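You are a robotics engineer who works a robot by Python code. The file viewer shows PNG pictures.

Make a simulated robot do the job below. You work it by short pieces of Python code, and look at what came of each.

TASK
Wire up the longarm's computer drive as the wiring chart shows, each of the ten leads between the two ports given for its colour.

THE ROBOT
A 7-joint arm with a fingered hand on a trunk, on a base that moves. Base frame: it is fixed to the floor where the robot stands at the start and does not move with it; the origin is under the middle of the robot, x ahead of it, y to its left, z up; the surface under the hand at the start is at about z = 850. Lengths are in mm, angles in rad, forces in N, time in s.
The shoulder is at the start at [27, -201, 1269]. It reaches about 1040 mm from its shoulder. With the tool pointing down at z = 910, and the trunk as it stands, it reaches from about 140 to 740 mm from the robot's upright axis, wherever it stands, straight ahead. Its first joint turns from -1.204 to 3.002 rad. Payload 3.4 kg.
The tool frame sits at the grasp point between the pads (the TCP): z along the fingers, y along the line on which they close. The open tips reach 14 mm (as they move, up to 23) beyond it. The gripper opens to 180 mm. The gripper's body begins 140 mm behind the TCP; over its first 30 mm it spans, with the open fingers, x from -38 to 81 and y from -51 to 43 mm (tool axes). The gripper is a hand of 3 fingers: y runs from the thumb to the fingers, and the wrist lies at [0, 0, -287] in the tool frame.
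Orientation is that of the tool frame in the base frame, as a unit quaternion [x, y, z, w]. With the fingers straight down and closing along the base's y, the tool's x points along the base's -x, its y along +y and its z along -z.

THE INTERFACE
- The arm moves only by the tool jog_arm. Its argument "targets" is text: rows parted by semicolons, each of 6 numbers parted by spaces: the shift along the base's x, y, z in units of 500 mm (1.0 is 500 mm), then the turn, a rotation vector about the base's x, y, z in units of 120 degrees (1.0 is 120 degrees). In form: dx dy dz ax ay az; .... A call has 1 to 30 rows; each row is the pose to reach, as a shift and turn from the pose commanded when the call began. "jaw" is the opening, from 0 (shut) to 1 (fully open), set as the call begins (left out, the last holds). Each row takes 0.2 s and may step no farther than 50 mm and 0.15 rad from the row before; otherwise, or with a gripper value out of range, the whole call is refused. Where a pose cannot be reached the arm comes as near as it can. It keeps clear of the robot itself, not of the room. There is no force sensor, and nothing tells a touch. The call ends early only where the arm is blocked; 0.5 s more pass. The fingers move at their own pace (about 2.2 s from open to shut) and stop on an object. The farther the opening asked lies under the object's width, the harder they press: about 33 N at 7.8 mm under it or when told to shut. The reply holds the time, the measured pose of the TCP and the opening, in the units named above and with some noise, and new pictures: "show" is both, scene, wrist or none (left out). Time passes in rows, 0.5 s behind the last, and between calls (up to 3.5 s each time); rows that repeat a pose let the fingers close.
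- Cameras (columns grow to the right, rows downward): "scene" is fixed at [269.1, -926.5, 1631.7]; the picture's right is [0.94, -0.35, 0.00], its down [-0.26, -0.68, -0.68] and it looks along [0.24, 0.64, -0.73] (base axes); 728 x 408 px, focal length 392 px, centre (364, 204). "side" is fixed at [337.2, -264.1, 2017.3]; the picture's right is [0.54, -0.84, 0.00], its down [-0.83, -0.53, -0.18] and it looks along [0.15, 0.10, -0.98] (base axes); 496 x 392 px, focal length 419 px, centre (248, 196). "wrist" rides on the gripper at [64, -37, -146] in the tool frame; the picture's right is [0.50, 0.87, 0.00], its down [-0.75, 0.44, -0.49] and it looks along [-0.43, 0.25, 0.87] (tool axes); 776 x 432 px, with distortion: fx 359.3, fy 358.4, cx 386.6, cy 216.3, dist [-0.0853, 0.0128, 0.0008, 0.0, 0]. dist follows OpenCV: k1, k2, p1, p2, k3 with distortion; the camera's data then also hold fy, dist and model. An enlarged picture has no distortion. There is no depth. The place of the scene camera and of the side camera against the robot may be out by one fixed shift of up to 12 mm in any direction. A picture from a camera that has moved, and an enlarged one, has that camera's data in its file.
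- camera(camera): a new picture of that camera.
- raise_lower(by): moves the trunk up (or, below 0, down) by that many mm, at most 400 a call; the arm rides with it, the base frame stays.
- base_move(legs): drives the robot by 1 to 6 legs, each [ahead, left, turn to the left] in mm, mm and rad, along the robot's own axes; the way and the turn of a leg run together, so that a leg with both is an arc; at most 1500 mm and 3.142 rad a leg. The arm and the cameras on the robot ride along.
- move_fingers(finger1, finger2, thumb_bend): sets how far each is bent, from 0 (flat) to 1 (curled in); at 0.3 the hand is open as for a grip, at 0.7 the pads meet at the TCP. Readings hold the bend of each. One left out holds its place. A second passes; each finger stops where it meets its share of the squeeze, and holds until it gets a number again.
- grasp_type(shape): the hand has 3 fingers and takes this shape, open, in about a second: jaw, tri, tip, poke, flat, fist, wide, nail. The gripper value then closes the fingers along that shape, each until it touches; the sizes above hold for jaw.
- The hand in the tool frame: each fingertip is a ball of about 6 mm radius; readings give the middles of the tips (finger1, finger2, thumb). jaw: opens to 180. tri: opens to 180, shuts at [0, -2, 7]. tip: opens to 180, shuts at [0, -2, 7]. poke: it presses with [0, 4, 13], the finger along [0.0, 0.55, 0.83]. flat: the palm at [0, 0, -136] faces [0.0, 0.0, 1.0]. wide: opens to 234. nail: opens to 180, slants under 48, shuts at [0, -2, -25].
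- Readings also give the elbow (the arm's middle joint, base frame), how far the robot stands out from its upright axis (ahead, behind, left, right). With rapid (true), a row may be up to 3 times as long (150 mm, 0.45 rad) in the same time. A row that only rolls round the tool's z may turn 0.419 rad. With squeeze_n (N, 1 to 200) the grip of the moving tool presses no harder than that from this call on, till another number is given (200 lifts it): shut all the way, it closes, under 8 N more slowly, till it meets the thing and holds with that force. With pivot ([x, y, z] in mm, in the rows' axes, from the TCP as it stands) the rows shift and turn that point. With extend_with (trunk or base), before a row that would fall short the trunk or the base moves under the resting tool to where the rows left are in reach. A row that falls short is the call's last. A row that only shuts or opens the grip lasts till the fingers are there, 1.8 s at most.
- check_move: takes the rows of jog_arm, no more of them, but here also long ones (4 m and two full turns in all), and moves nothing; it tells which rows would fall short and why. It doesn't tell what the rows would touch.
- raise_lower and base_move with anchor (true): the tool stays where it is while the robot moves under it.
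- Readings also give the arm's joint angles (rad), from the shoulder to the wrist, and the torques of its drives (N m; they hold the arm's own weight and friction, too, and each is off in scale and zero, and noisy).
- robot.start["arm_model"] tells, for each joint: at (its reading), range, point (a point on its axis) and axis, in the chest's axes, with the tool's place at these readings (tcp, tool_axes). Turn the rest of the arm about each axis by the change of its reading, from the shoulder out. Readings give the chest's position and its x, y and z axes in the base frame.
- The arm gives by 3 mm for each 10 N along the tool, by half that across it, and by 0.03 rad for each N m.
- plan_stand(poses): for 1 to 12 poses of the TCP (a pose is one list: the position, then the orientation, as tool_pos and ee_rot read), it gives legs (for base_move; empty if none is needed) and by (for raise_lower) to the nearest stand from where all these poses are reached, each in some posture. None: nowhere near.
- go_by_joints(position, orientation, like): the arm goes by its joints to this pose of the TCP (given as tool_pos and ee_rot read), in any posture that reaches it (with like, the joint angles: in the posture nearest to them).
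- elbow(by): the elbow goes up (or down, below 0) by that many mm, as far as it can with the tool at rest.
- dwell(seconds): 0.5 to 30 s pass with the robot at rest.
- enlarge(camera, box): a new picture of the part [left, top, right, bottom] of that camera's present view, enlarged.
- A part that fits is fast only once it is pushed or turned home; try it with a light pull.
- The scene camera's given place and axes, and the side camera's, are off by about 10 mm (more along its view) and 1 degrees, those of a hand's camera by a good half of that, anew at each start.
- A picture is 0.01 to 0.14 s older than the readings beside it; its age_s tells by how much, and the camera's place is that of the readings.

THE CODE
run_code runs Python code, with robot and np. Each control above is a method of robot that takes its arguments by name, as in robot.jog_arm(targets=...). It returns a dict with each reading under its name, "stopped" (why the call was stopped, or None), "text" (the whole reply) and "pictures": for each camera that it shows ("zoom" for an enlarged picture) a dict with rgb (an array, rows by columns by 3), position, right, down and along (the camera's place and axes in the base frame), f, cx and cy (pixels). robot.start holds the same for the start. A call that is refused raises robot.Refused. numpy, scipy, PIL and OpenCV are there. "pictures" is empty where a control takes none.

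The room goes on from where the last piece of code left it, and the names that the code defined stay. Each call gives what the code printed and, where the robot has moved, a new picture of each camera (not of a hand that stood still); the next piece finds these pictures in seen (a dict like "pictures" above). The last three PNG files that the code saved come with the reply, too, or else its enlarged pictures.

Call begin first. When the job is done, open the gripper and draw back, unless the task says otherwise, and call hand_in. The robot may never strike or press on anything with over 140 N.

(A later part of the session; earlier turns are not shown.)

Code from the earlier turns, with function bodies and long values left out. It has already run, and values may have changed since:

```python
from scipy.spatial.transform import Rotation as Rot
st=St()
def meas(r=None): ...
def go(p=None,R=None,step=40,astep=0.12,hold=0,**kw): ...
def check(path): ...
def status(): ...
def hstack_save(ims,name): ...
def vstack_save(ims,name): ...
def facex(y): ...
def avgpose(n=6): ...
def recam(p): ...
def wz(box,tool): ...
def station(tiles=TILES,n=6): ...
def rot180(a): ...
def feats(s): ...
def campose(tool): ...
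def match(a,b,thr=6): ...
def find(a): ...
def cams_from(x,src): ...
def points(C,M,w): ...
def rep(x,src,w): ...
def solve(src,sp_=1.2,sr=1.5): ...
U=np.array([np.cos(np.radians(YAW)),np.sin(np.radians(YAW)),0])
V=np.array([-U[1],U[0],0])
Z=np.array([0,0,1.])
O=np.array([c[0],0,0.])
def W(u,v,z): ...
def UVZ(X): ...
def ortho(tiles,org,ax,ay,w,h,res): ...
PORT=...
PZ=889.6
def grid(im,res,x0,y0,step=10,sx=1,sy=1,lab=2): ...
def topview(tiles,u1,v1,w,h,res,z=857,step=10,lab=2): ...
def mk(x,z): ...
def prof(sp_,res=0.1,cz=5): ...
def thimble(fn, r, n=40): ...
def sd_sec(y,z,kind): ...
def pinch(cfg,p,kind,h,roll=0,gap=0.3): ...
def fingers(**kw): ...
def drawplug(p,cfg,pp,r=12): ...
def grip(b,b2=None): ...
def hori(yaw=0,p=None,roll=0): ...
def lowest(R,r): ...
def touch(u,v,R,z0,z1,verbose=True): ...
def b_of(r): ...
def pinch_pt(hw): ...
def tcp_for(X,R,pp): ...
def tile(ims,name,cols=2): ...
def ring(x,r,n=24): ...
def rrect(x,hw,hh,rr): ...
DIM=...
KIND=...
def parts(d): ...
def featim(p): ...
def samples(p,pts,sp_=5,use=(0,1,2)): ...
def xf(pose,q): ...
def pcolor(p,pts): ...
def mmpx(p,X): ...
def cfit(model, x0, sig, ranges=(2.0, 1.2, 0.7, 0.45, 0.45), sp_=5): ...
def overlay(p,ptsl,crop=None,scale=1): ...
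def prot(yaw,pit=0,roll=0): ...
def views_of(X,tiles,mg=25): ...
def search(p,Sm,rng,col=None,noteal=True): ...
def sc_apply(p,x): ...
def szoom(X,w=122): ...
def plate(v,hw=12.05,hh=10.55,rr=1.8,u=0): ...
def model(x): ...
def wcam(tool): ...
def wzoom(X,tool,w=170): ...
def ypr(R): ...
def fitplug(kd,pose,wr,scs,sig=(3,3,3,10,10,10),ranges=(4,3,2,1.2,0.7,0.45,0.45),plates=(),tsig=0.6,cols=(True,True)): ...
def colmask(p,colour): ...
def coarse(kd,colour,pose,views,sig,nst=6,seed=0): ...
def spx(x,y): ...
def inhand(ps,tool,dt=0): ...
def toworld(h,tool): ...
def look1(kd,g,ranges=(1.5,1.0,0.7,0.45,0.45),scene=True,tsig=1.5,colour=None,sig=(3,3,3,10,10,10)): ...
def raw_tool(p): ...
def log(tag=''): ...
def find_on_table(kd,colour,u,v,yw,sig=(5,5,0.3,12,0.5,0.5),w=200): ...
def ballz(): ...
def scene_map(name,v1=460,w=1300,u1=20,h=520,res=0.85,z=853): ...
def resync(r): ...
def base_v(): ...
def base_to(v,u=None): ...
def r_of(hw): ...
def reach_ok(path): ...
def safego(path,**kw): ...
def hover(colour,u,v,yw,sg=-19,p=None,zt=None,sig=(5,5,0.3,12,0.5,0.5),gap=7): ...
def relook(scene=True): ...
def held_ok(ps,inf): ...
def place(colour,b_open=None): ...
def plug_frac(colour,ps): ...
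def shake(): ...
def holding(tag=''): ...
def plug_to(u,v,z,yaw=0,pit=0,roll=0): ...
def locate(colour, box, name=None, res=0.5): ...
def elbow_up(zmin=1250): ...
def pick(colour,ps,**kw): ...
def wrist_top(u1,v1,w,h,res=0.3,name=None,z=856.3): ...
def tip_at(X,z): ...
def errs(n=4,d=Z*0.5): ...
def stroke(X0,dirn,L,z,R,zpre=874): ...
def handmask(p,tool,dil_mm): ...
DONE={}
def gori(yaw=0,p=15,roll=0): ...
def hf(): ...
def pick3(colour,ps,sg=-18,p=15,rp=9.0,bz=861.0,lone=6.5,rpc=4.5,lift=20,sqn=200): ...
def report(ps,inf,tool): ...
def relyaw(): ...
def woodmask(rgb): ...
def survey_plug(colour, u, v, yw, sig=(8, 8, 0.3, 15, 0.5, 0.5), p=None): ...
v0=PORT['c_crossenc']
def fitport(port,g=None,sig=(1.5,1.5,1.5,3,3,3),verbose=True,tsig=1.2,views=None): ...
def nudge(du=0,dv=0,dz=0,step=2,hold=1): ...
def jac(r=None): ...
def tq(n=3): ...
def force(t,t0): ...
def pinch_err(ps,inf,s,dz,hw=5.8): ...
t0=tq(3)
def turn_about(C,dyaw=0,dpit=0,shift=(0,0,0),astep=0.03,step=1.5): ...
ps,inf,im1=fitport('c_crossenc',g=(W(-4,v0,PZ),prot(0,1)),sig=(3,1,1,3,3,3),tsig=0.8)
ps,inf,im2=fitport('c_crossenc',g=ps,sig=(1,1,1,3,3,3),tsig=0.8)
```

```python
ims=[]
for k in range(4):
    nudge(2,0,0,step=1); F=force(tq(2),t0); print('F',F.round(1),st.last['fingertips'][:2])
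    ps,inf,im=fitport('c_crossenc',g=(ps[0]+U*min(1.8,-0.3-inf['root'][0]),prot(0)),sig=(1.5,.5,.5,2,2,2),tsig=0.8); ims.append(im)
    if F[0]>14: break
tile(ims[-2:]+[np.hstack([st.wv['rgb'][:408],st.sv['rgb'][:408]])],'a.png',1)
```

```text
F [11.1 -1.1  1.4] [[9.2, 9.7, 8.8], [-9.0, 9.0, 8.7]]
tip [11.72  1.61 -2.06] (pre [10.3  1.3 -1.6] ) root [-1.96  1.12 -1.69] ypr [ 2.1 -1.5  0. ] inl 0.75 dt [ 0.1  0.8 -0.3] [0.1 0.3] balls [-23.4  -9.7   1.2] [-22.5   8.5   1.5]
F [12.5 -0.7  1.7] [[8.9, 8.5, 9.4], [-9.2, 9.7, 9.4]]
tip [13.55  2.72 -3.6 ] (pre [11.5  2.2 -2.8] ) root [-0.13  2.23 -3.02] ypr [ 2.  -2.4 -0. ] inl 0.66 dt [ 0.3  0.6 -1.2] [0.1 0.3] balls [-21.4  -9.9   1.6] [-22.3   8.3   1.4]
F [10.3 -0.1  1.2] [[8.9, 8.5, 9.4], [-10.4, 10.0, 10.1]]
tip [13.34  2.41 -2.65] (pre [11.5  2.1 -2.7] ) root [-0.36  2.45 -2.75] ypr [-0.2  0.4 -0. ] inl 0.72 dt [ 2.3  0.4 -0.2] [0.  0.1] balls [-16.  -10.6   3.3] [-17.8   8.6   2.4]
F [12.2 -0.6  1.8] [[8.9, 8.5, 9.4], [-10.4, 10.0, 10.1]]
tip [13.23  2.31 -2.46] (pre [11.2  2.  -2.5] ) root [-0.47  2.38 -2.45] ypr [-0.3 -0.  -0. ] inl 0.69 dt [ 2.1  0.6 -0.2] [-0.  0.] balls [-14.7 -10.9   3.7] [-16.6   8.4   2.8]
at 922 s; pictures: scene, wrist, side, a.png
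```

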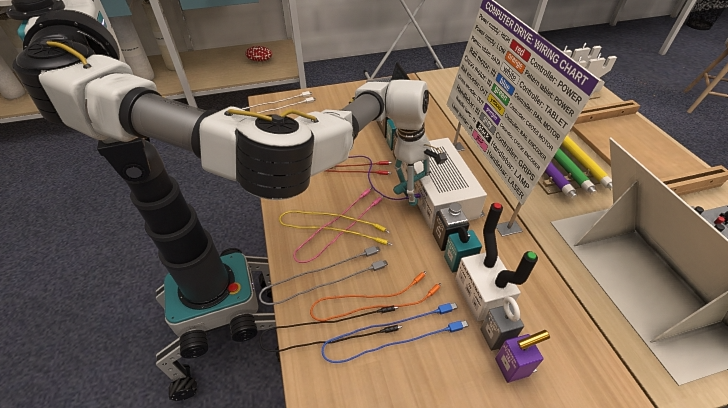

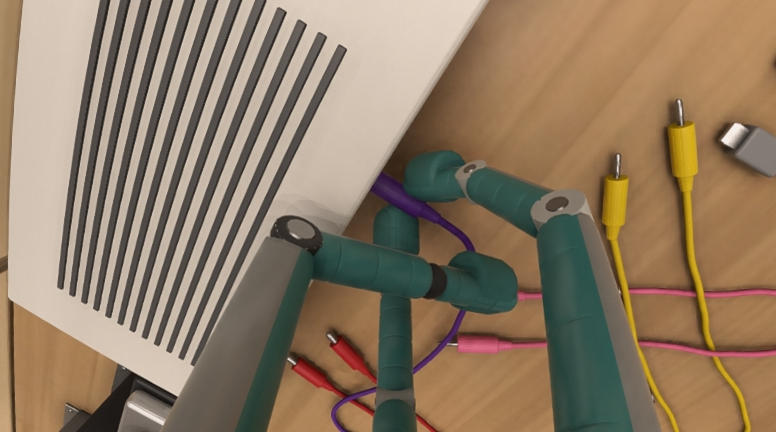

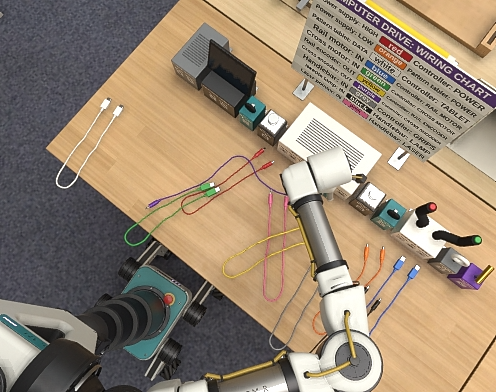

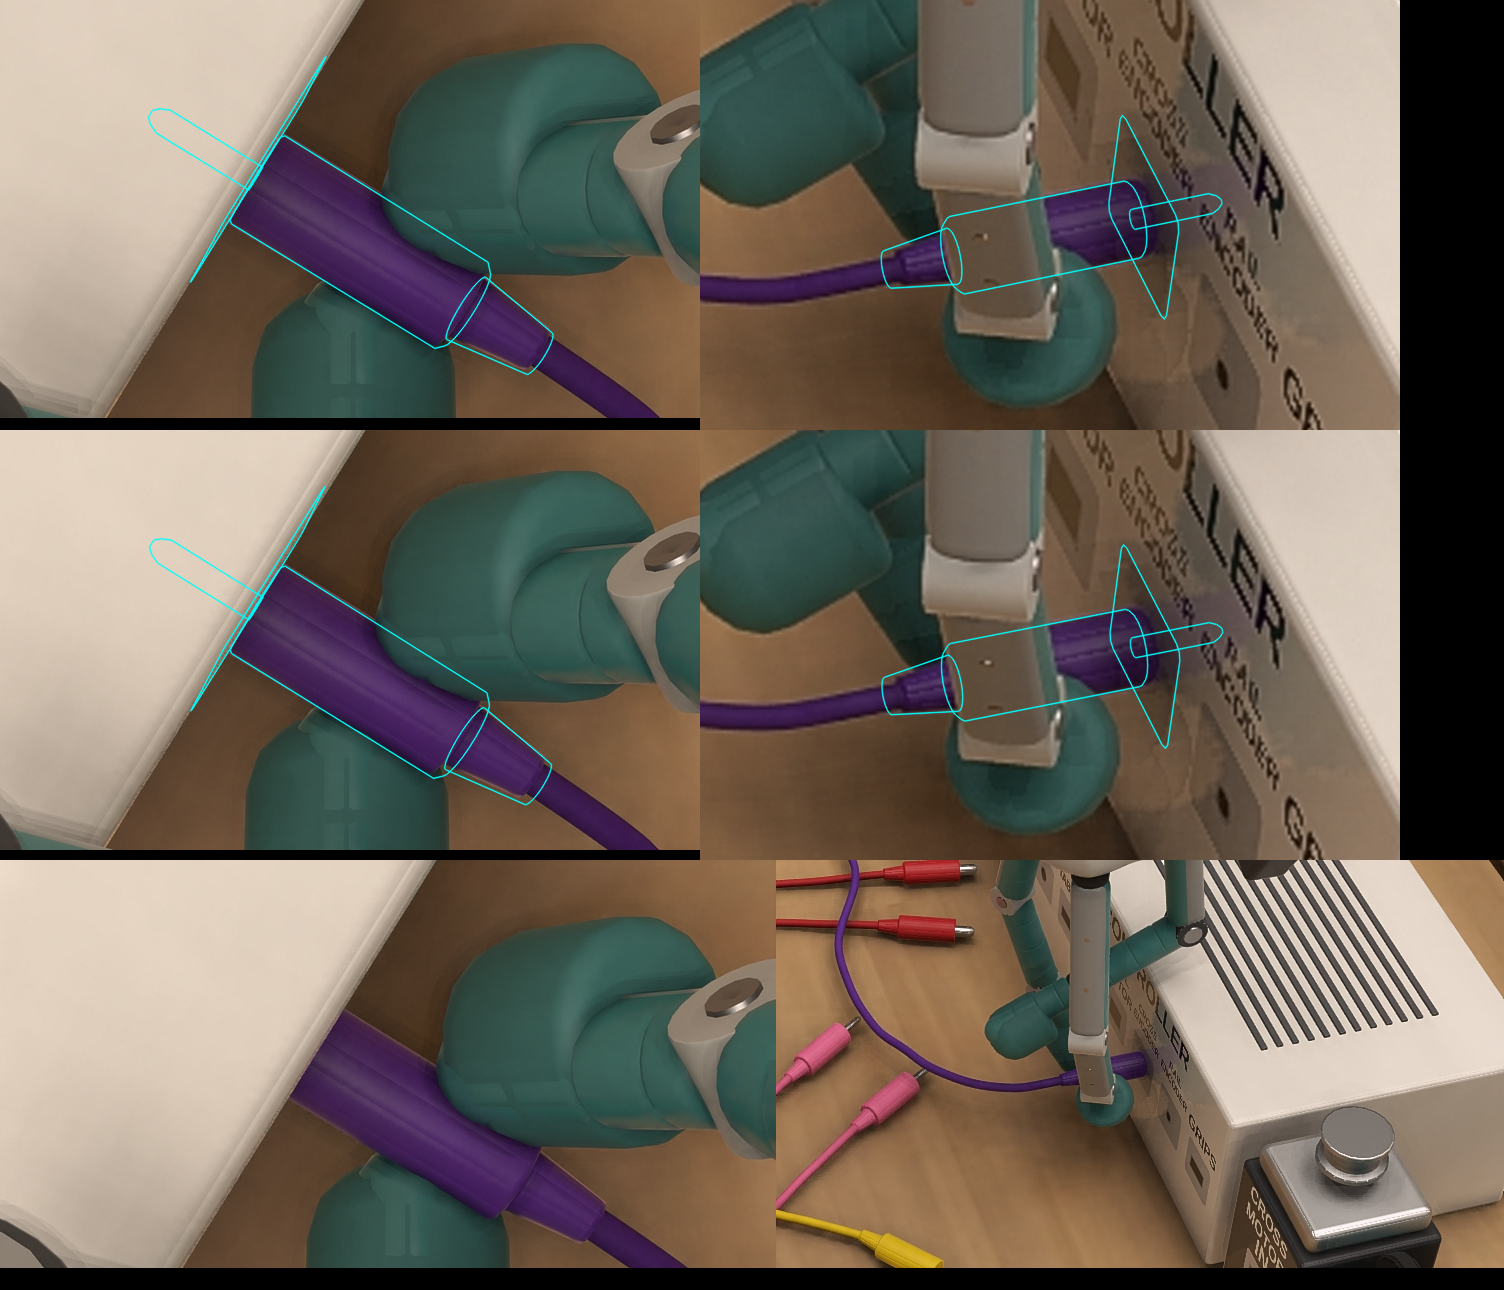

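```python
nudge(2,0,0,step=1); print('F',force(tq(2),t0).round(1),st.last['fingertips'][:2])
s0=szoom(W(-10,v0,PZ))
for d in (-5,-5,-2.5,-2.5):
    nudge(d,0,0,step=2.5); F=force(tq(2),t0); print(d,'F',F.round(1),st.last['fingertips'][:2])
    if F[0]<-2.5: break
s1=szoom(W(-10,v0,PZ))
grip(b_of(22)); go(st.p+Z*14,step=5); go(st.p-U*18+Z*6,hori(0),step=6,hold=1)
ps,inf,im=fitport('c_crossenc',g=(W(-0.3,v0,PZ),prot(0)),sig=(1.5,.3,.3,2,2,2),tsig=1.0)
tile([np.hstack([s0['rgb'],s1['rgb']]),im,np.hstack([st.wv['rgb'][:408],st.sv['rgb'][:408]])],'a.png',1)
```

```text
F [12.4 -0.6  2.7] [[8.6, 10.5, 8.9], [-9.0, 11.3, 9.9]]
-5 F [ 7.2 -1.9  3.8] [[9.9, 9.3, 8.7], [-10.4, 9.5, 11.0]]
-5 F [ 3.  -0.6  4.4] [[9.1, 5.9, 9.4], [-9.9, 6.1, 9.6]]
-2.5 F [ 1.3 -1.9  4.9] [[8.9, 5.3, 8.9], [-9.6, 6.0, 8.7]]
-2.5 F [-0.9 -1.9  6.2] [[9.0, 3.0, 9.2], [-10.0, 4.1, 8.6]]
tip [13.73  0.08  0.26] (pre [13.7  0.3  0.2] ) root [0.03 0.03 0.21] ypr [ 0.2  0.2 -0. ] inl 0.89 dt [ 0.6 -0.3  0.4] [0.1 0.3] balls [-44.1 -19.5  23.9] [-43.9  19.3  23.6]
at 931 s; pictures: scene, wrist, side, a.png
```

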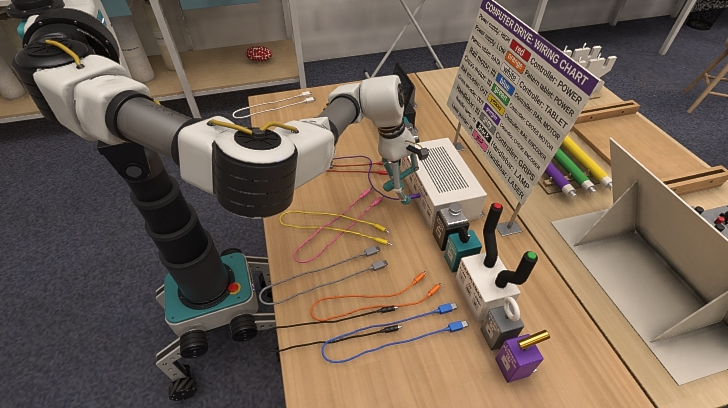

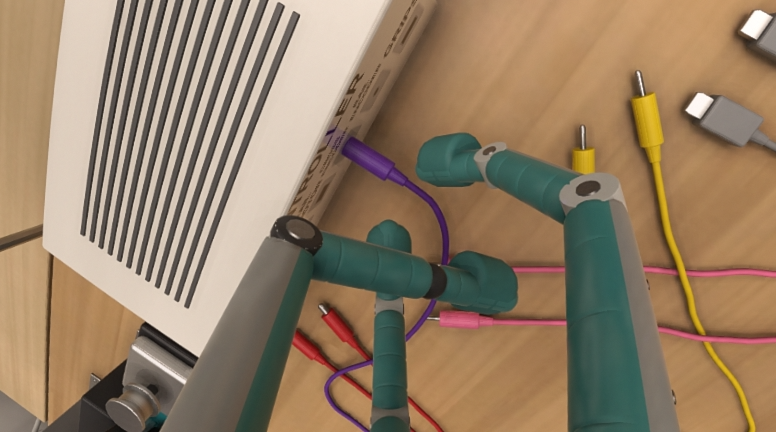

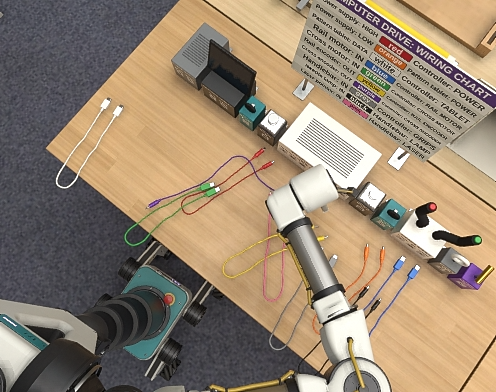

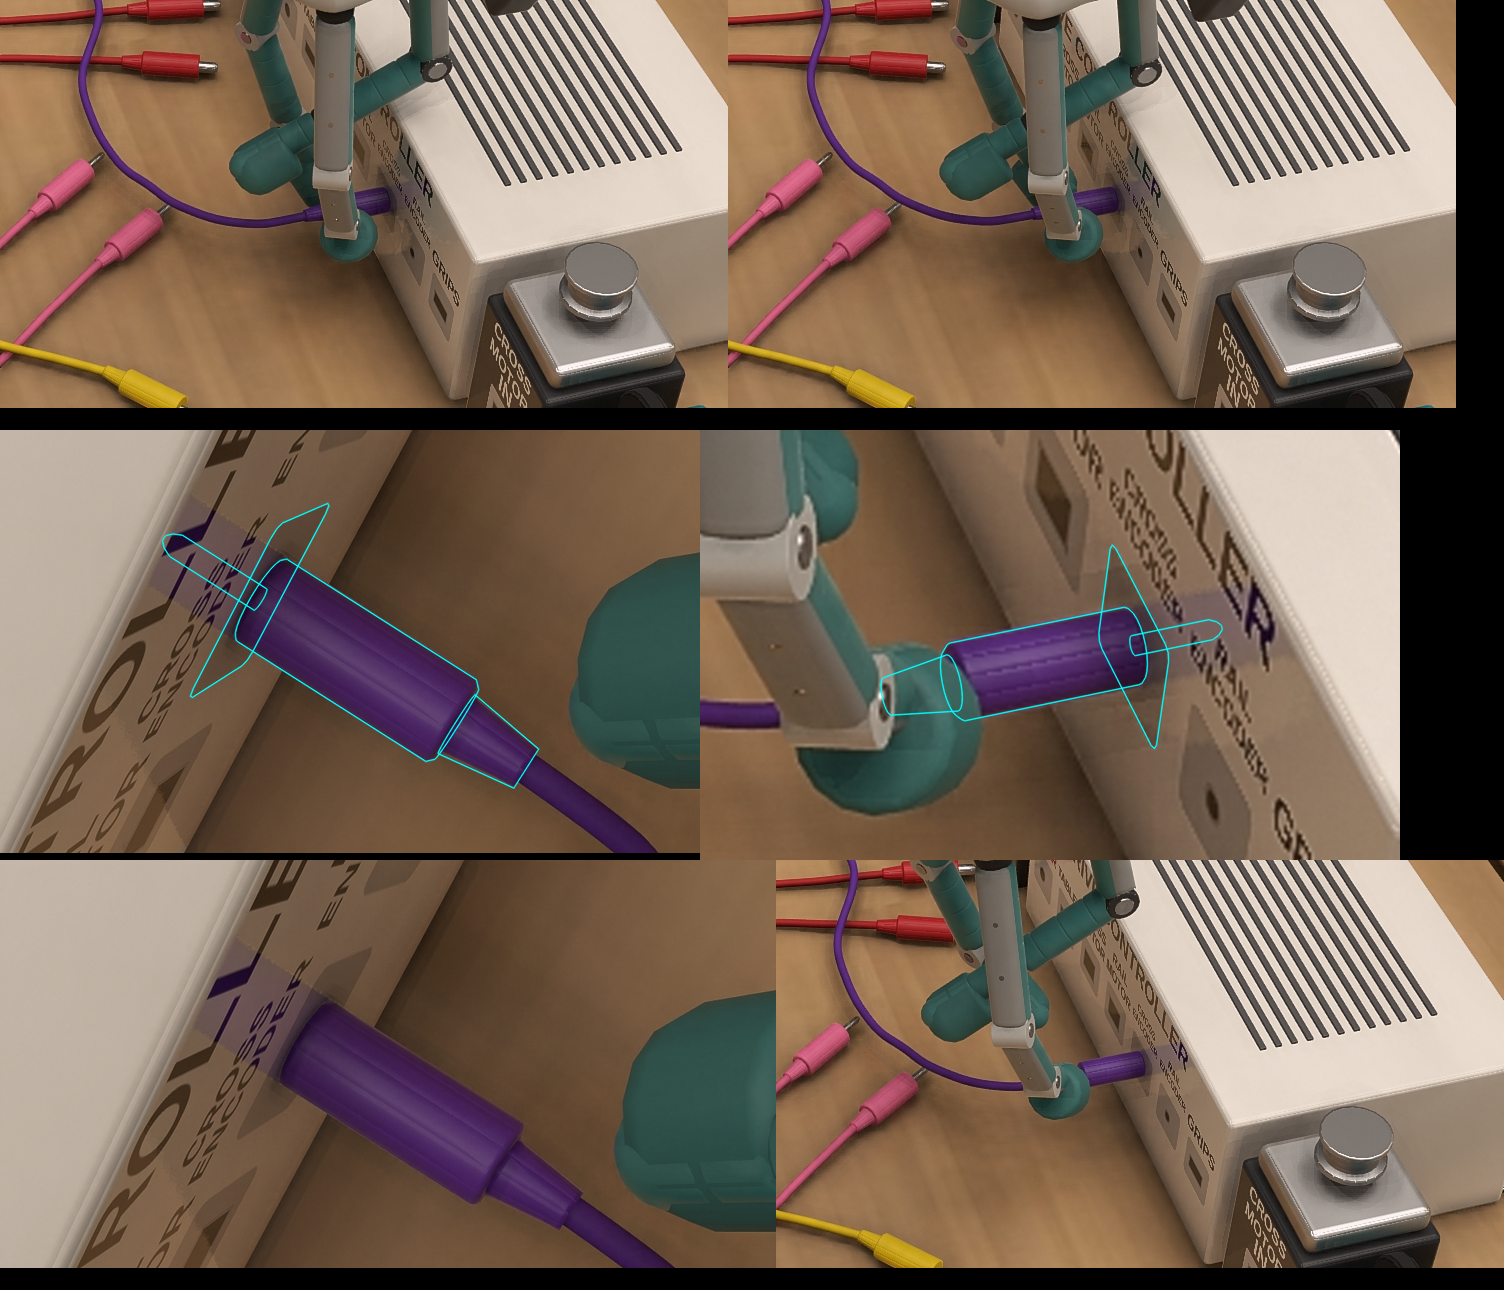

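```python
DONE['c_crossenc']='purple'
grip(b_of(19))
e=pinch_err(ps,inf,-21,0.0); go(st.p+e*[1,1,0],step=6); go(st.p+e*[0,0,1]+Z*4,step=5,hold=1)
g0=(W(0,v0,PZ),prot(0))
for k in range(2):
    ps,inf,im=fitport('c_crossenc',g=g0,sig=(.3,.3,.3,1,1,1),tsig=1.0); e=pinch_err(ps,inf,-21,0.0); print(UVZ(e+O)); go(st.p+e,step=2,hold=1)
t0=tq(3); grip(0.78); print(st.last['fingertips'][:2],st.last['bend'],force(tq(2),t0).round(1)); p0=st.p.copy()
for d in (4,8,12,15,18,21):
    go(p0+U*d,step=2); F=force(tq(2),t0); print(d,'F',F.round(1),st.last['fingertips'][:2],UVZ(meas()[0]-p0+O).round(1))
    if F[0]>20: break
w1=wzoom(W(-14,v0,PZ),meas()); s1=szoom(W(-10,v0,PZ))
tile([w1,s1],'a.png',2)
```

```text
tip [13.64 -0.15  0.38] (pre [13.7 -0.   0.4] ) root [-0.06 -0.12  0.32] ypr [-0.1  0.2  0. ] inl 0.85 dt [ 0.9 -0.   0.4] [0.1 0.3] balls [-25.2 -20.1   1.9] [-25.5  14.2   2.1]
[ 0.63  2.27 -3.37]
tip [13.66 -0.15  0.38] (pre [13.7 -0.1  0.3] ) root [-0.04 -0.09  0.27] ypr [-0.2  0.5  0. ] inl 0.87 dt [0.5 0.5 0.8] [0.1 0.3] balls [-23.4 -16.4  -1.1] [-23.7  17.9  -0.9]
[-1.21 -1.4  -0.36]
[[9.8, 1.7, 3.6], [-9.0, 0.7, 3.9]] [0.69, 0.7, 1.0] [ 5.8 -0.   1.2]
4 F [ 9.4  0.5 -0.1] [[9.8, 2.8, 4.6], [-9.1, 3.5, 4.6]] [-1.4 -2.8 -3.2]
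8 F [11.9  0.6 -0. ] [[10.3, 5.1, 5.4], [-9.5, 3.9, 3.7]] [ 2.5 -3.4 -3. ]
12 F [14.2  0.6 -1.2] [[9.0, 7.1, 5.4], [-9.0, 5.1, 4.8]] [ 5.8 -2.3 -3.2]
15 F [15.2  1.1 -2.4] [[9.0, 7.1, 5.4], [-9.0, 5.1, 4.8]] [ 7.7 -2.1 -4.6]
18 F [14.8  0.5 -1.4] [[9.9, 7.2, 5.3], [-9.0, 5.1, 4.8]] [11.2 -2.1 -3.5]
21 F [15.   1.  -0.6] [[9.9, 7.6, 4.8], [-9.0, 5.1, 4.8]] [15.3 -2.7 -4.1]
at 947 s; pictures: scene, wrist, side, a.png
```

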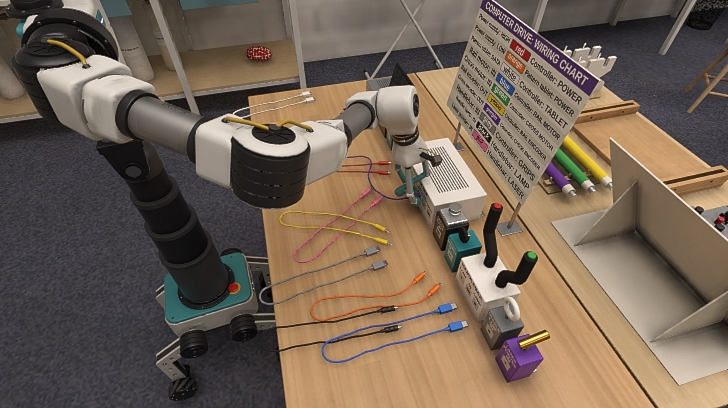

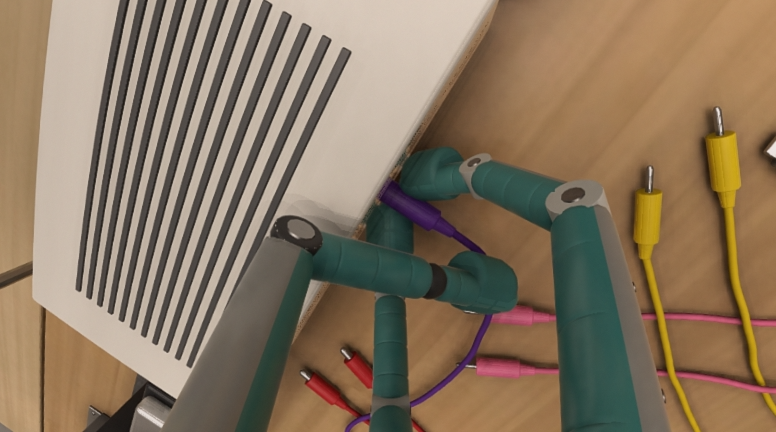

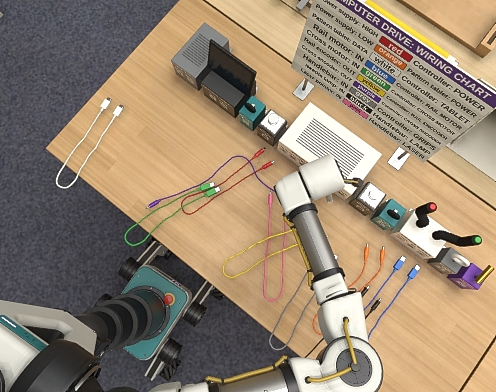

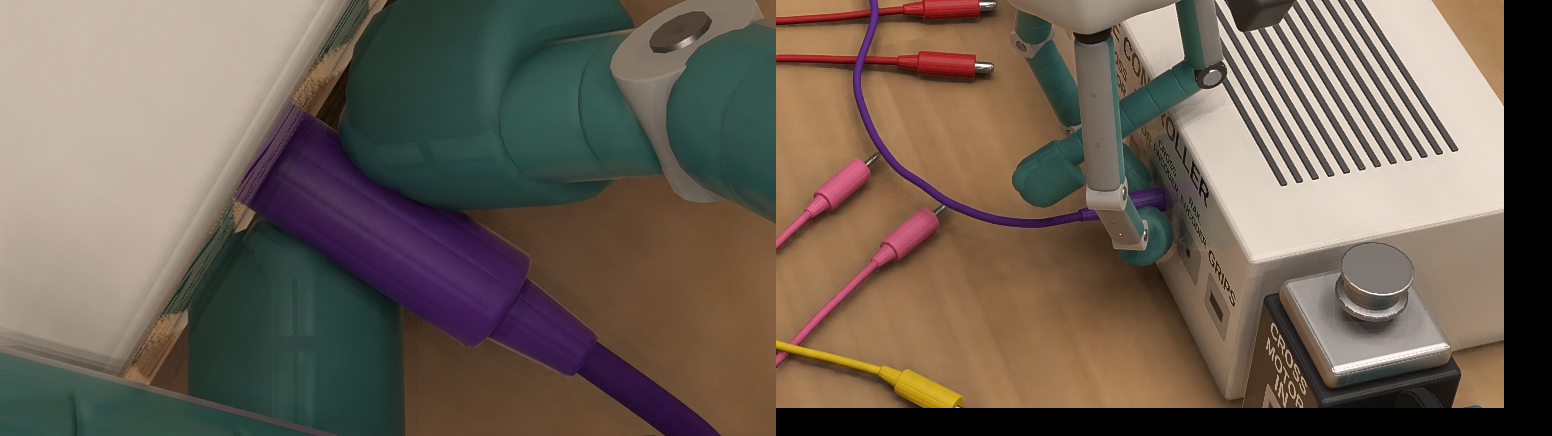

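```python
for d in (-6,-4,-3,-2,-2,-2):
    nudge(d,0,0,step=3); F=force(tq(2),t0); print(d,'F',F.round(1),st.last['fingertips'][:2])
    if F[0]<-3.2: break
grip(b_of(22)); go(st.p+Z*16,step=5); go(st.p-U*18+Z*6,hori(0),step=6,hold=1)
ps,inf,im=fitport('c_crossenc',g=(W(-0.3,v0,PZ),prot(0)),sig=(1.5,.3,.3,2,2,2),tsig=1.0)
tile([im],'a.png',1)
```

```text
-6 F [6.4 0.1 2.8] [[10.7, 4.3, 5.1], [-8.9, 3.1, 3.6]]
-4 F [3.  0.4 3.8] [[10.5, 2.8, 4.6], [-9.8, 1.5, 3.8]]
-3 F [-0.2  1.  11.2] [[11.1, 2.0, 5.1], [-7.5, 0.0, 4.0]]
-2 F [-1.  -0.1  2.8] [[9.1, 0.4, 3.8], [-7.7, -1.7, 3.1]]
-2 F [-4.2 -0.4  3.8] [[8.2, -2.2, 2.7], [-7.5, -4.0, 2.9]]
tip [13.58 -0.25  0.63] (pre [13.6  0.1  0.4] ) root [-0.11  0.05  0.38] ypr [-1.3  1.1 -0. ] inl 0.89 dt [ 1.6 -1.4  0.2] [0.1 0.3] balls [-39.1 -19.4  20.2] [-39.6  20.   21.9]
at 958 s; pictures: scene, wrist, side, a.png
```

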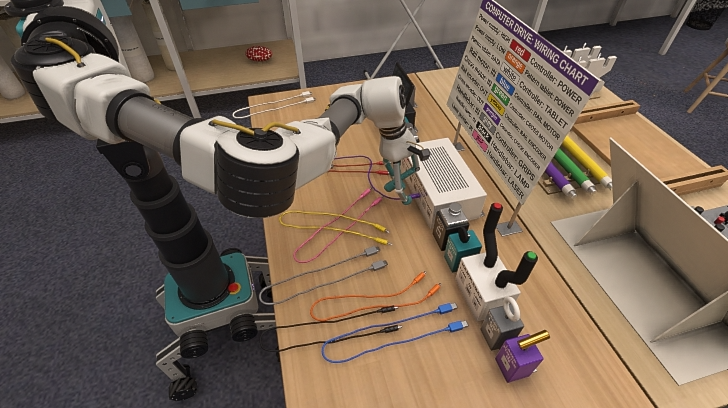

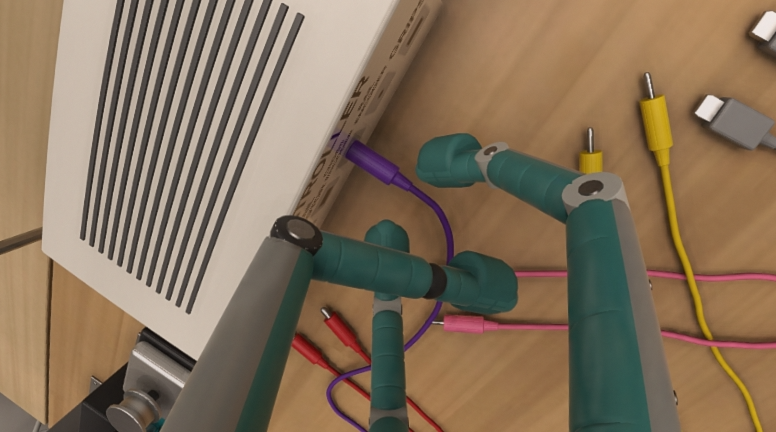

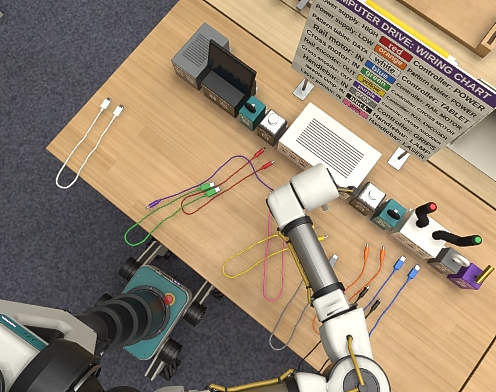

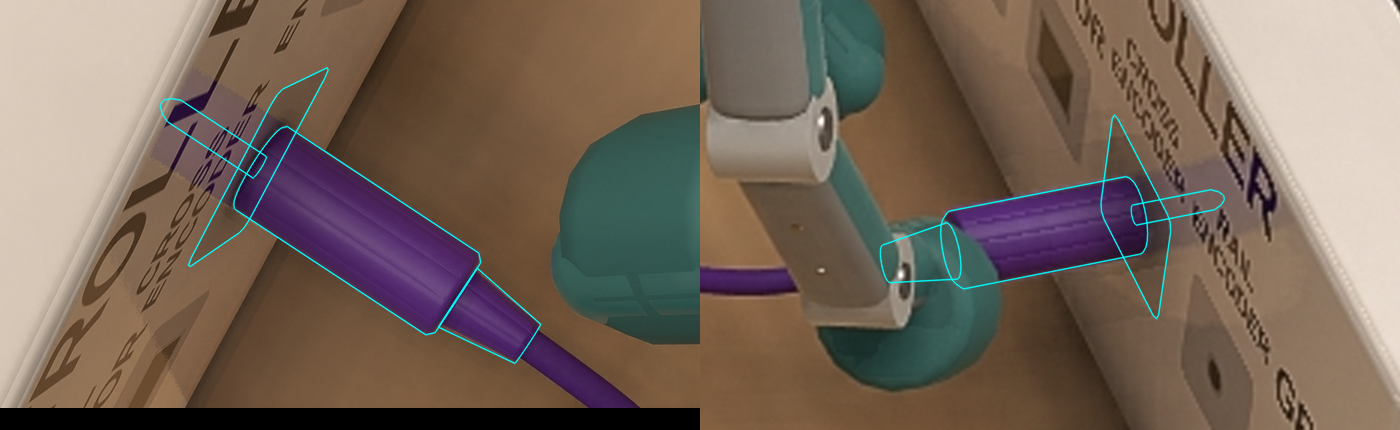

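```python
go(st.p+Z*50-U*20,step=20)
scene_map('a.png')
```

```text
at 959 s; pictures: scene, wrist, side, a.png
```

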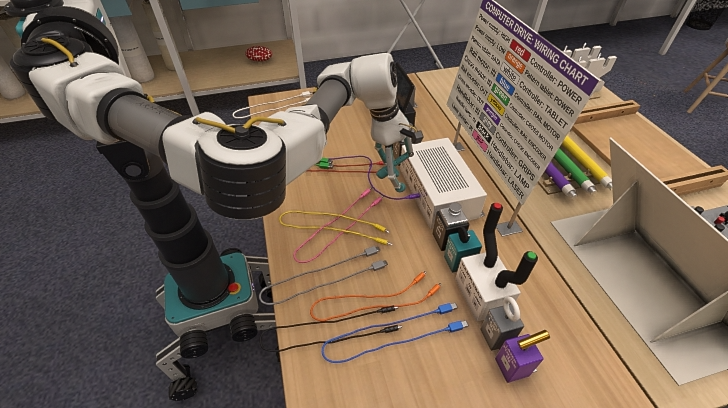

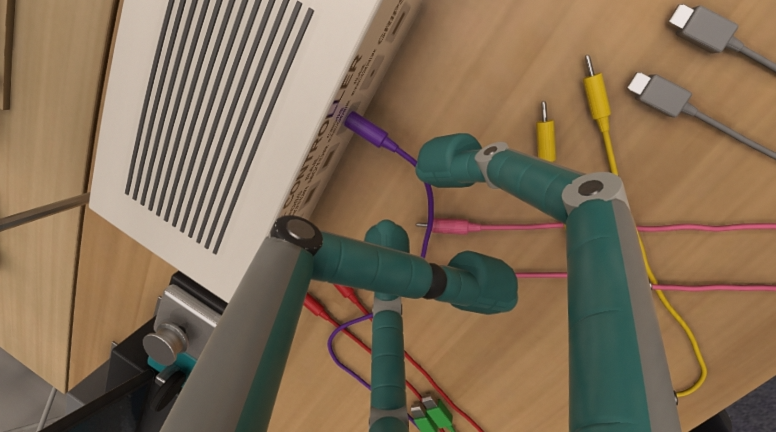

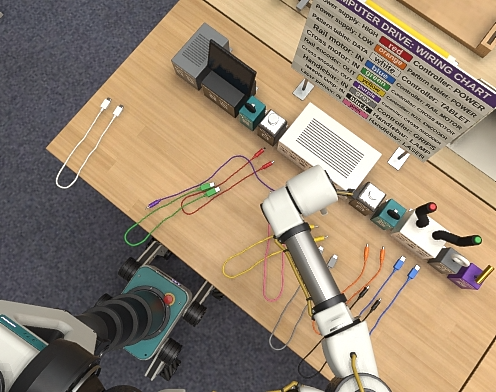

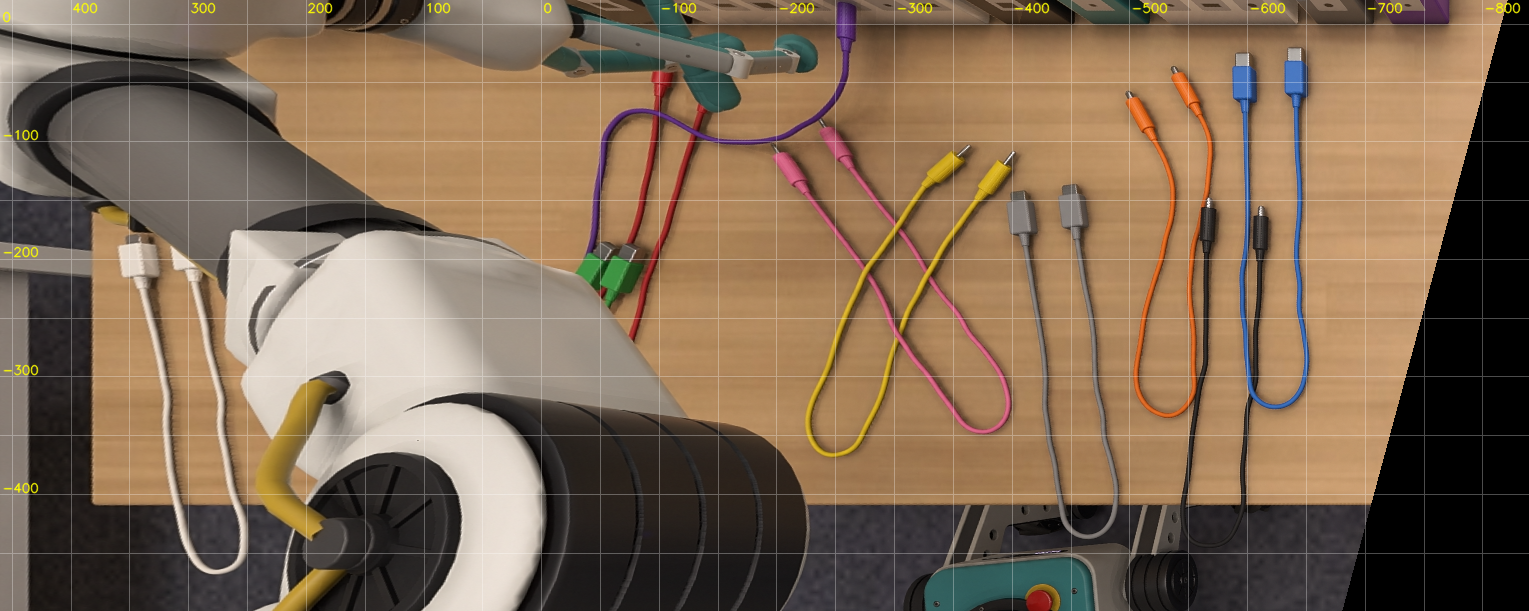

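```python
def rest_rows(n=1): go(st.p,hold=n-1)
def to_standoff(port,gap=8,zs=None):
    d=DIM[KIND[st.colour]]; v0=PORT[port]
    p,R=plug_to(-d['ml']-gap,v0,PZ,0); go(p,R,step=6,astep=0.04,hold=2); holding('standoff')
    ps,inf,im=fitport(port); return ps,inf,im
def align(port,ps,inf,n=5,tol=0.4,ug=-1.3):
    d=DIM[KIND[st.colour]]; ims=[]
    for k in range(n):
        t=inf['tip']; y,p_,r_=ypr(ps[1]); lat=np.hypot(t[1],t[2])
        rot=abs(y)>1.5 or abs(p_)>2.0 or (d['t']=='b' and abs(r_)>1.5)
        if lat<tol and abs(t[0]-ug)<0.9 and not rot: break
        ut=ug if (lat<1.5 and not rot) else min(-3.0,max(t[0],-4.0))
        if rot and k<3:
            Q=Rot.from_rotvec(-Z*np.radians(y))*Rot.from_rotvec(V*np.radians(p_*0.8))*Rot.from_rotvec(-U*np.radians(r_ if d['t']=='b' else 0))
            c=xf(ps,[d['ml'],0,0])-inf['dt']-(meas()[0]-st.p)
            go(c+Q.apply(st.p-c)+U*(ut-t[0])-V*t[1]-Z*t[2],Q*st.R,step=2,astep=0.03,hold=1)
        else: nudge((ug if lat<1.5 else ut)-t[0],-t[1],-t[2])
        ps,inf,im=fitport(port); ims.append(im)
    return ps,inf,ims
def start_in(port,ps,inf,depth=3.0):
    t0=tq(3); ims=[]; u0=inf['tip'][0]
    for k in range(4):
        du=min(2.2,depth+0.3-inf['tip'][0])
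        b0=st.H[0].copy(); nudge(du,0,0,step=1); F=force(tq(2),t0)
        ps,inf,im=fitport(port,sig=(1.5,.7,.7,2,2,2)); ims.append(im); print('   F',F.round(1),'in-hand shift',(st.H[0]-b0).round(1))
        if inf['tip'][0]>depth-0.5 or F[0]>1.8 or st.H[0][1]-b0[1]>1.0: break
    return ps,inf,ims
ps,top=survey_plug('yellow',-118,-393,-38)
ps2,top2=survey_plug('yellow',-110,-352,-50)
tile([top,top2],'a.png',2)
```

```text
yellow at [-120.   -395.71  855.53] [-38.15  -0.08  -0.01] inl 0.69 score 413
  blocked area left/right mm2 [0.0, 10.4375]
yellow at [-113.6  -356.27  855.7 ] [-48.99   0.16   0.01] inl 0.77 score 402
  blocked area left/right mm2 [0.0, 0.0]
at 964 s; pictures: scene, wrist, side, a.png
```

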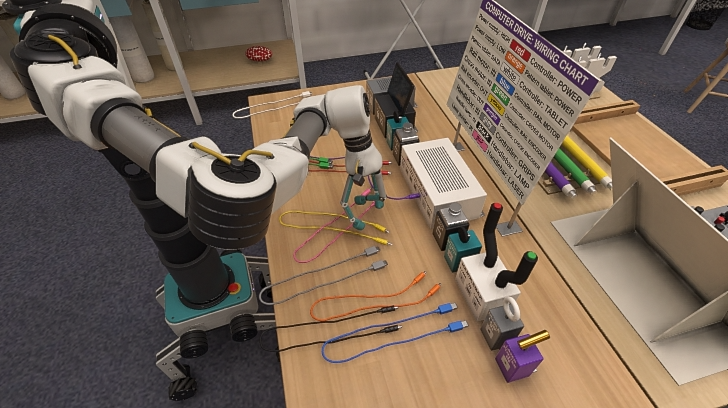

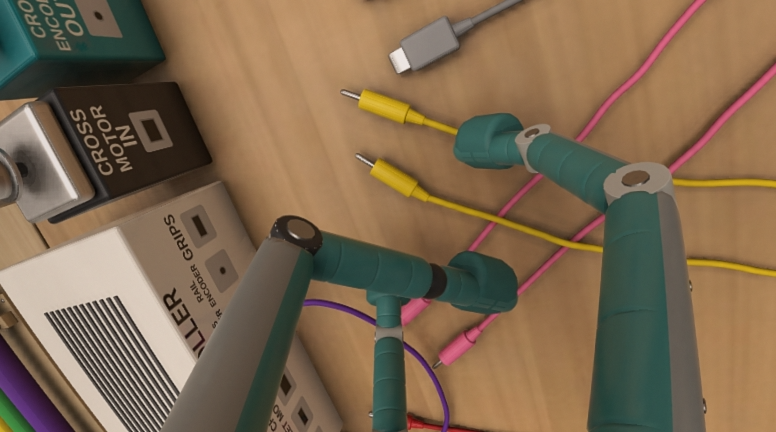

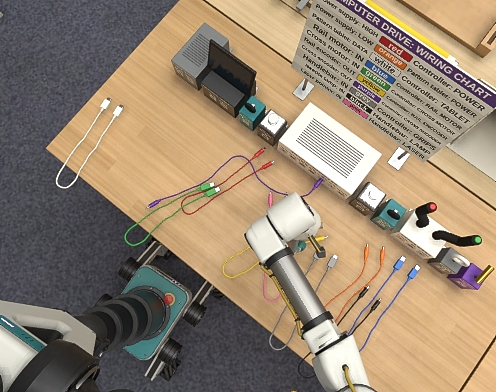

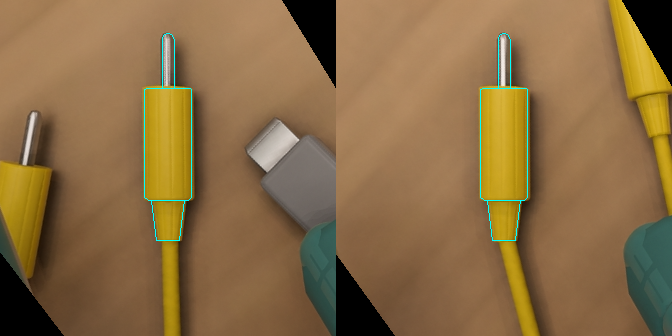

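```python
ps,ims=pick('yellow',ps2,b=0.71,lift=20); holding(); print(relyaw())
def carry(u,v,z,yaw,step=10,seg=40,aseg=15):
    g=toworld(st.H,(st.p,st.R)); a=UVZ(g[0]); y0=ypr(g[1])[0]; b=np.array([u,v,z],float)
    n=int(max(1,np.ceil(np.linalg.norm(b-a)/seg),np.ceil(abs(yaw-y0)/aseg)))
    for k in range(1,n+1):
        q=a+(b-a)*k/n; p,R=plug_to(*q,y0+(yaw-y0)*k/n); go(p,R,step=step,astep=0.06); holding('carry')
carry(-75,-335,PZ,-20); carry(-45,PORT['c_railenc'],PZ,0)
ps,im=relook()
ps,inf,im2=to_standoff('c_railenc')
ps,inf,im3=align('c_railenc',ps,inf)
tile([ims[1],im2]+im3[-1:],'a.png',1)
```

```text
yellow at [-112.99 -355.75  855.36] [-48.87   0.4    0.01] inl 0.69 score 383
plug [-110.8 -356.1  870.7] ypr [-47.5  -0.3  -0. ] inl 0.83 balls [-20.4  -8.    8.1] [-21.3   6.7   8.1]
ez -1.1 closed [[8.4, 2.3, 9.0], [-7.5, 2.7, 8.0]] [[8.4, 2.3, 9.0], [-7.5, 2.7, 8.0]] lifted [[6.6, 3.6, 7.8], [-8.1, 4.8, 7.5]] colour frac 0.87
1.2990644130998268
plug [ -43.4 -329.7  888.9] ypr [-0.6  0.7  0.2] inl 0.75 balls [-20.1  -8.1   8.8] [-21.2   6.6   8.8]
tip [-9.84 -2.24 -1.92] (pre [-9.8 -2.8 -1.5] ) root [-23.53  -2.02  -2.36] ypr [-0.9  1.8 -0. ] inl 0.66 dt [-0.3  0.5 -0.3] [0.1 0.2] balls [-21.1  -8.5   9.8] [-21.1   6.2  10. ]
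tip [-0.52 -1.94  1.65] (pre [-0.3 -1.   1. ] ) root [-14.22  -1.85   1.59] ypr [-0.4  0.3  0. ] inl 0.76 dt [ 1.1 -1.   1. ] [0.1 0.4] balls [-21.4  -8.4   9.4] [-21.3   6.3   9.6]
tip [-3.9  -0.32  0.31] (pre [-2.9  0.6 -0.5] ) root [-17.6   -0.3    0.36] ypr [-0.1 -0.2 -0.1] inl 0.77 dt [0.8 0.  1.7] [0.1 0.3] balls [-21.4  -8.2   8.9] [-21.2   6.5   9. ]
tip [-1.46  1.96 -1.13] (pre [-1.3  2.7 -1.7] ) root [-15.15   1.89  -0.86] ypr [ 0.3 -1.1  0. ] inl 0.79 dt [ 1.  -0.8  0.6] [0.1 0.4] balls [-21.6  -8.1   8.8] [-21.3   6.6   9. ]
tip [-5.    1.27 -0.69] (pre [-5.4  0.6  0.1] ) root [-18.69   1.27  -0.5 ] ypr [-0.  -0.8  0. ] inl 0.67 dt [ 0.1  0.9 -0.2] [0.1 0.1] balls [-21.7  -8.6   9.9] [-21.5   6.1  10.1]
tip [-0.05 -1.91  0.95] (pre [ 0.1 -1.   0.1] ) root [-13.75  -1.82   0.97] ypr [-0.4 -0.1 -0.1] inl 0.76 dt [ 1.  -0.5  0.8] [0.1 0.4] balls [-21.3  -8.4   9.4] [-21.2   6.3   9.5]
at 988 s; pictures: scene, wrist, side, a.png
```

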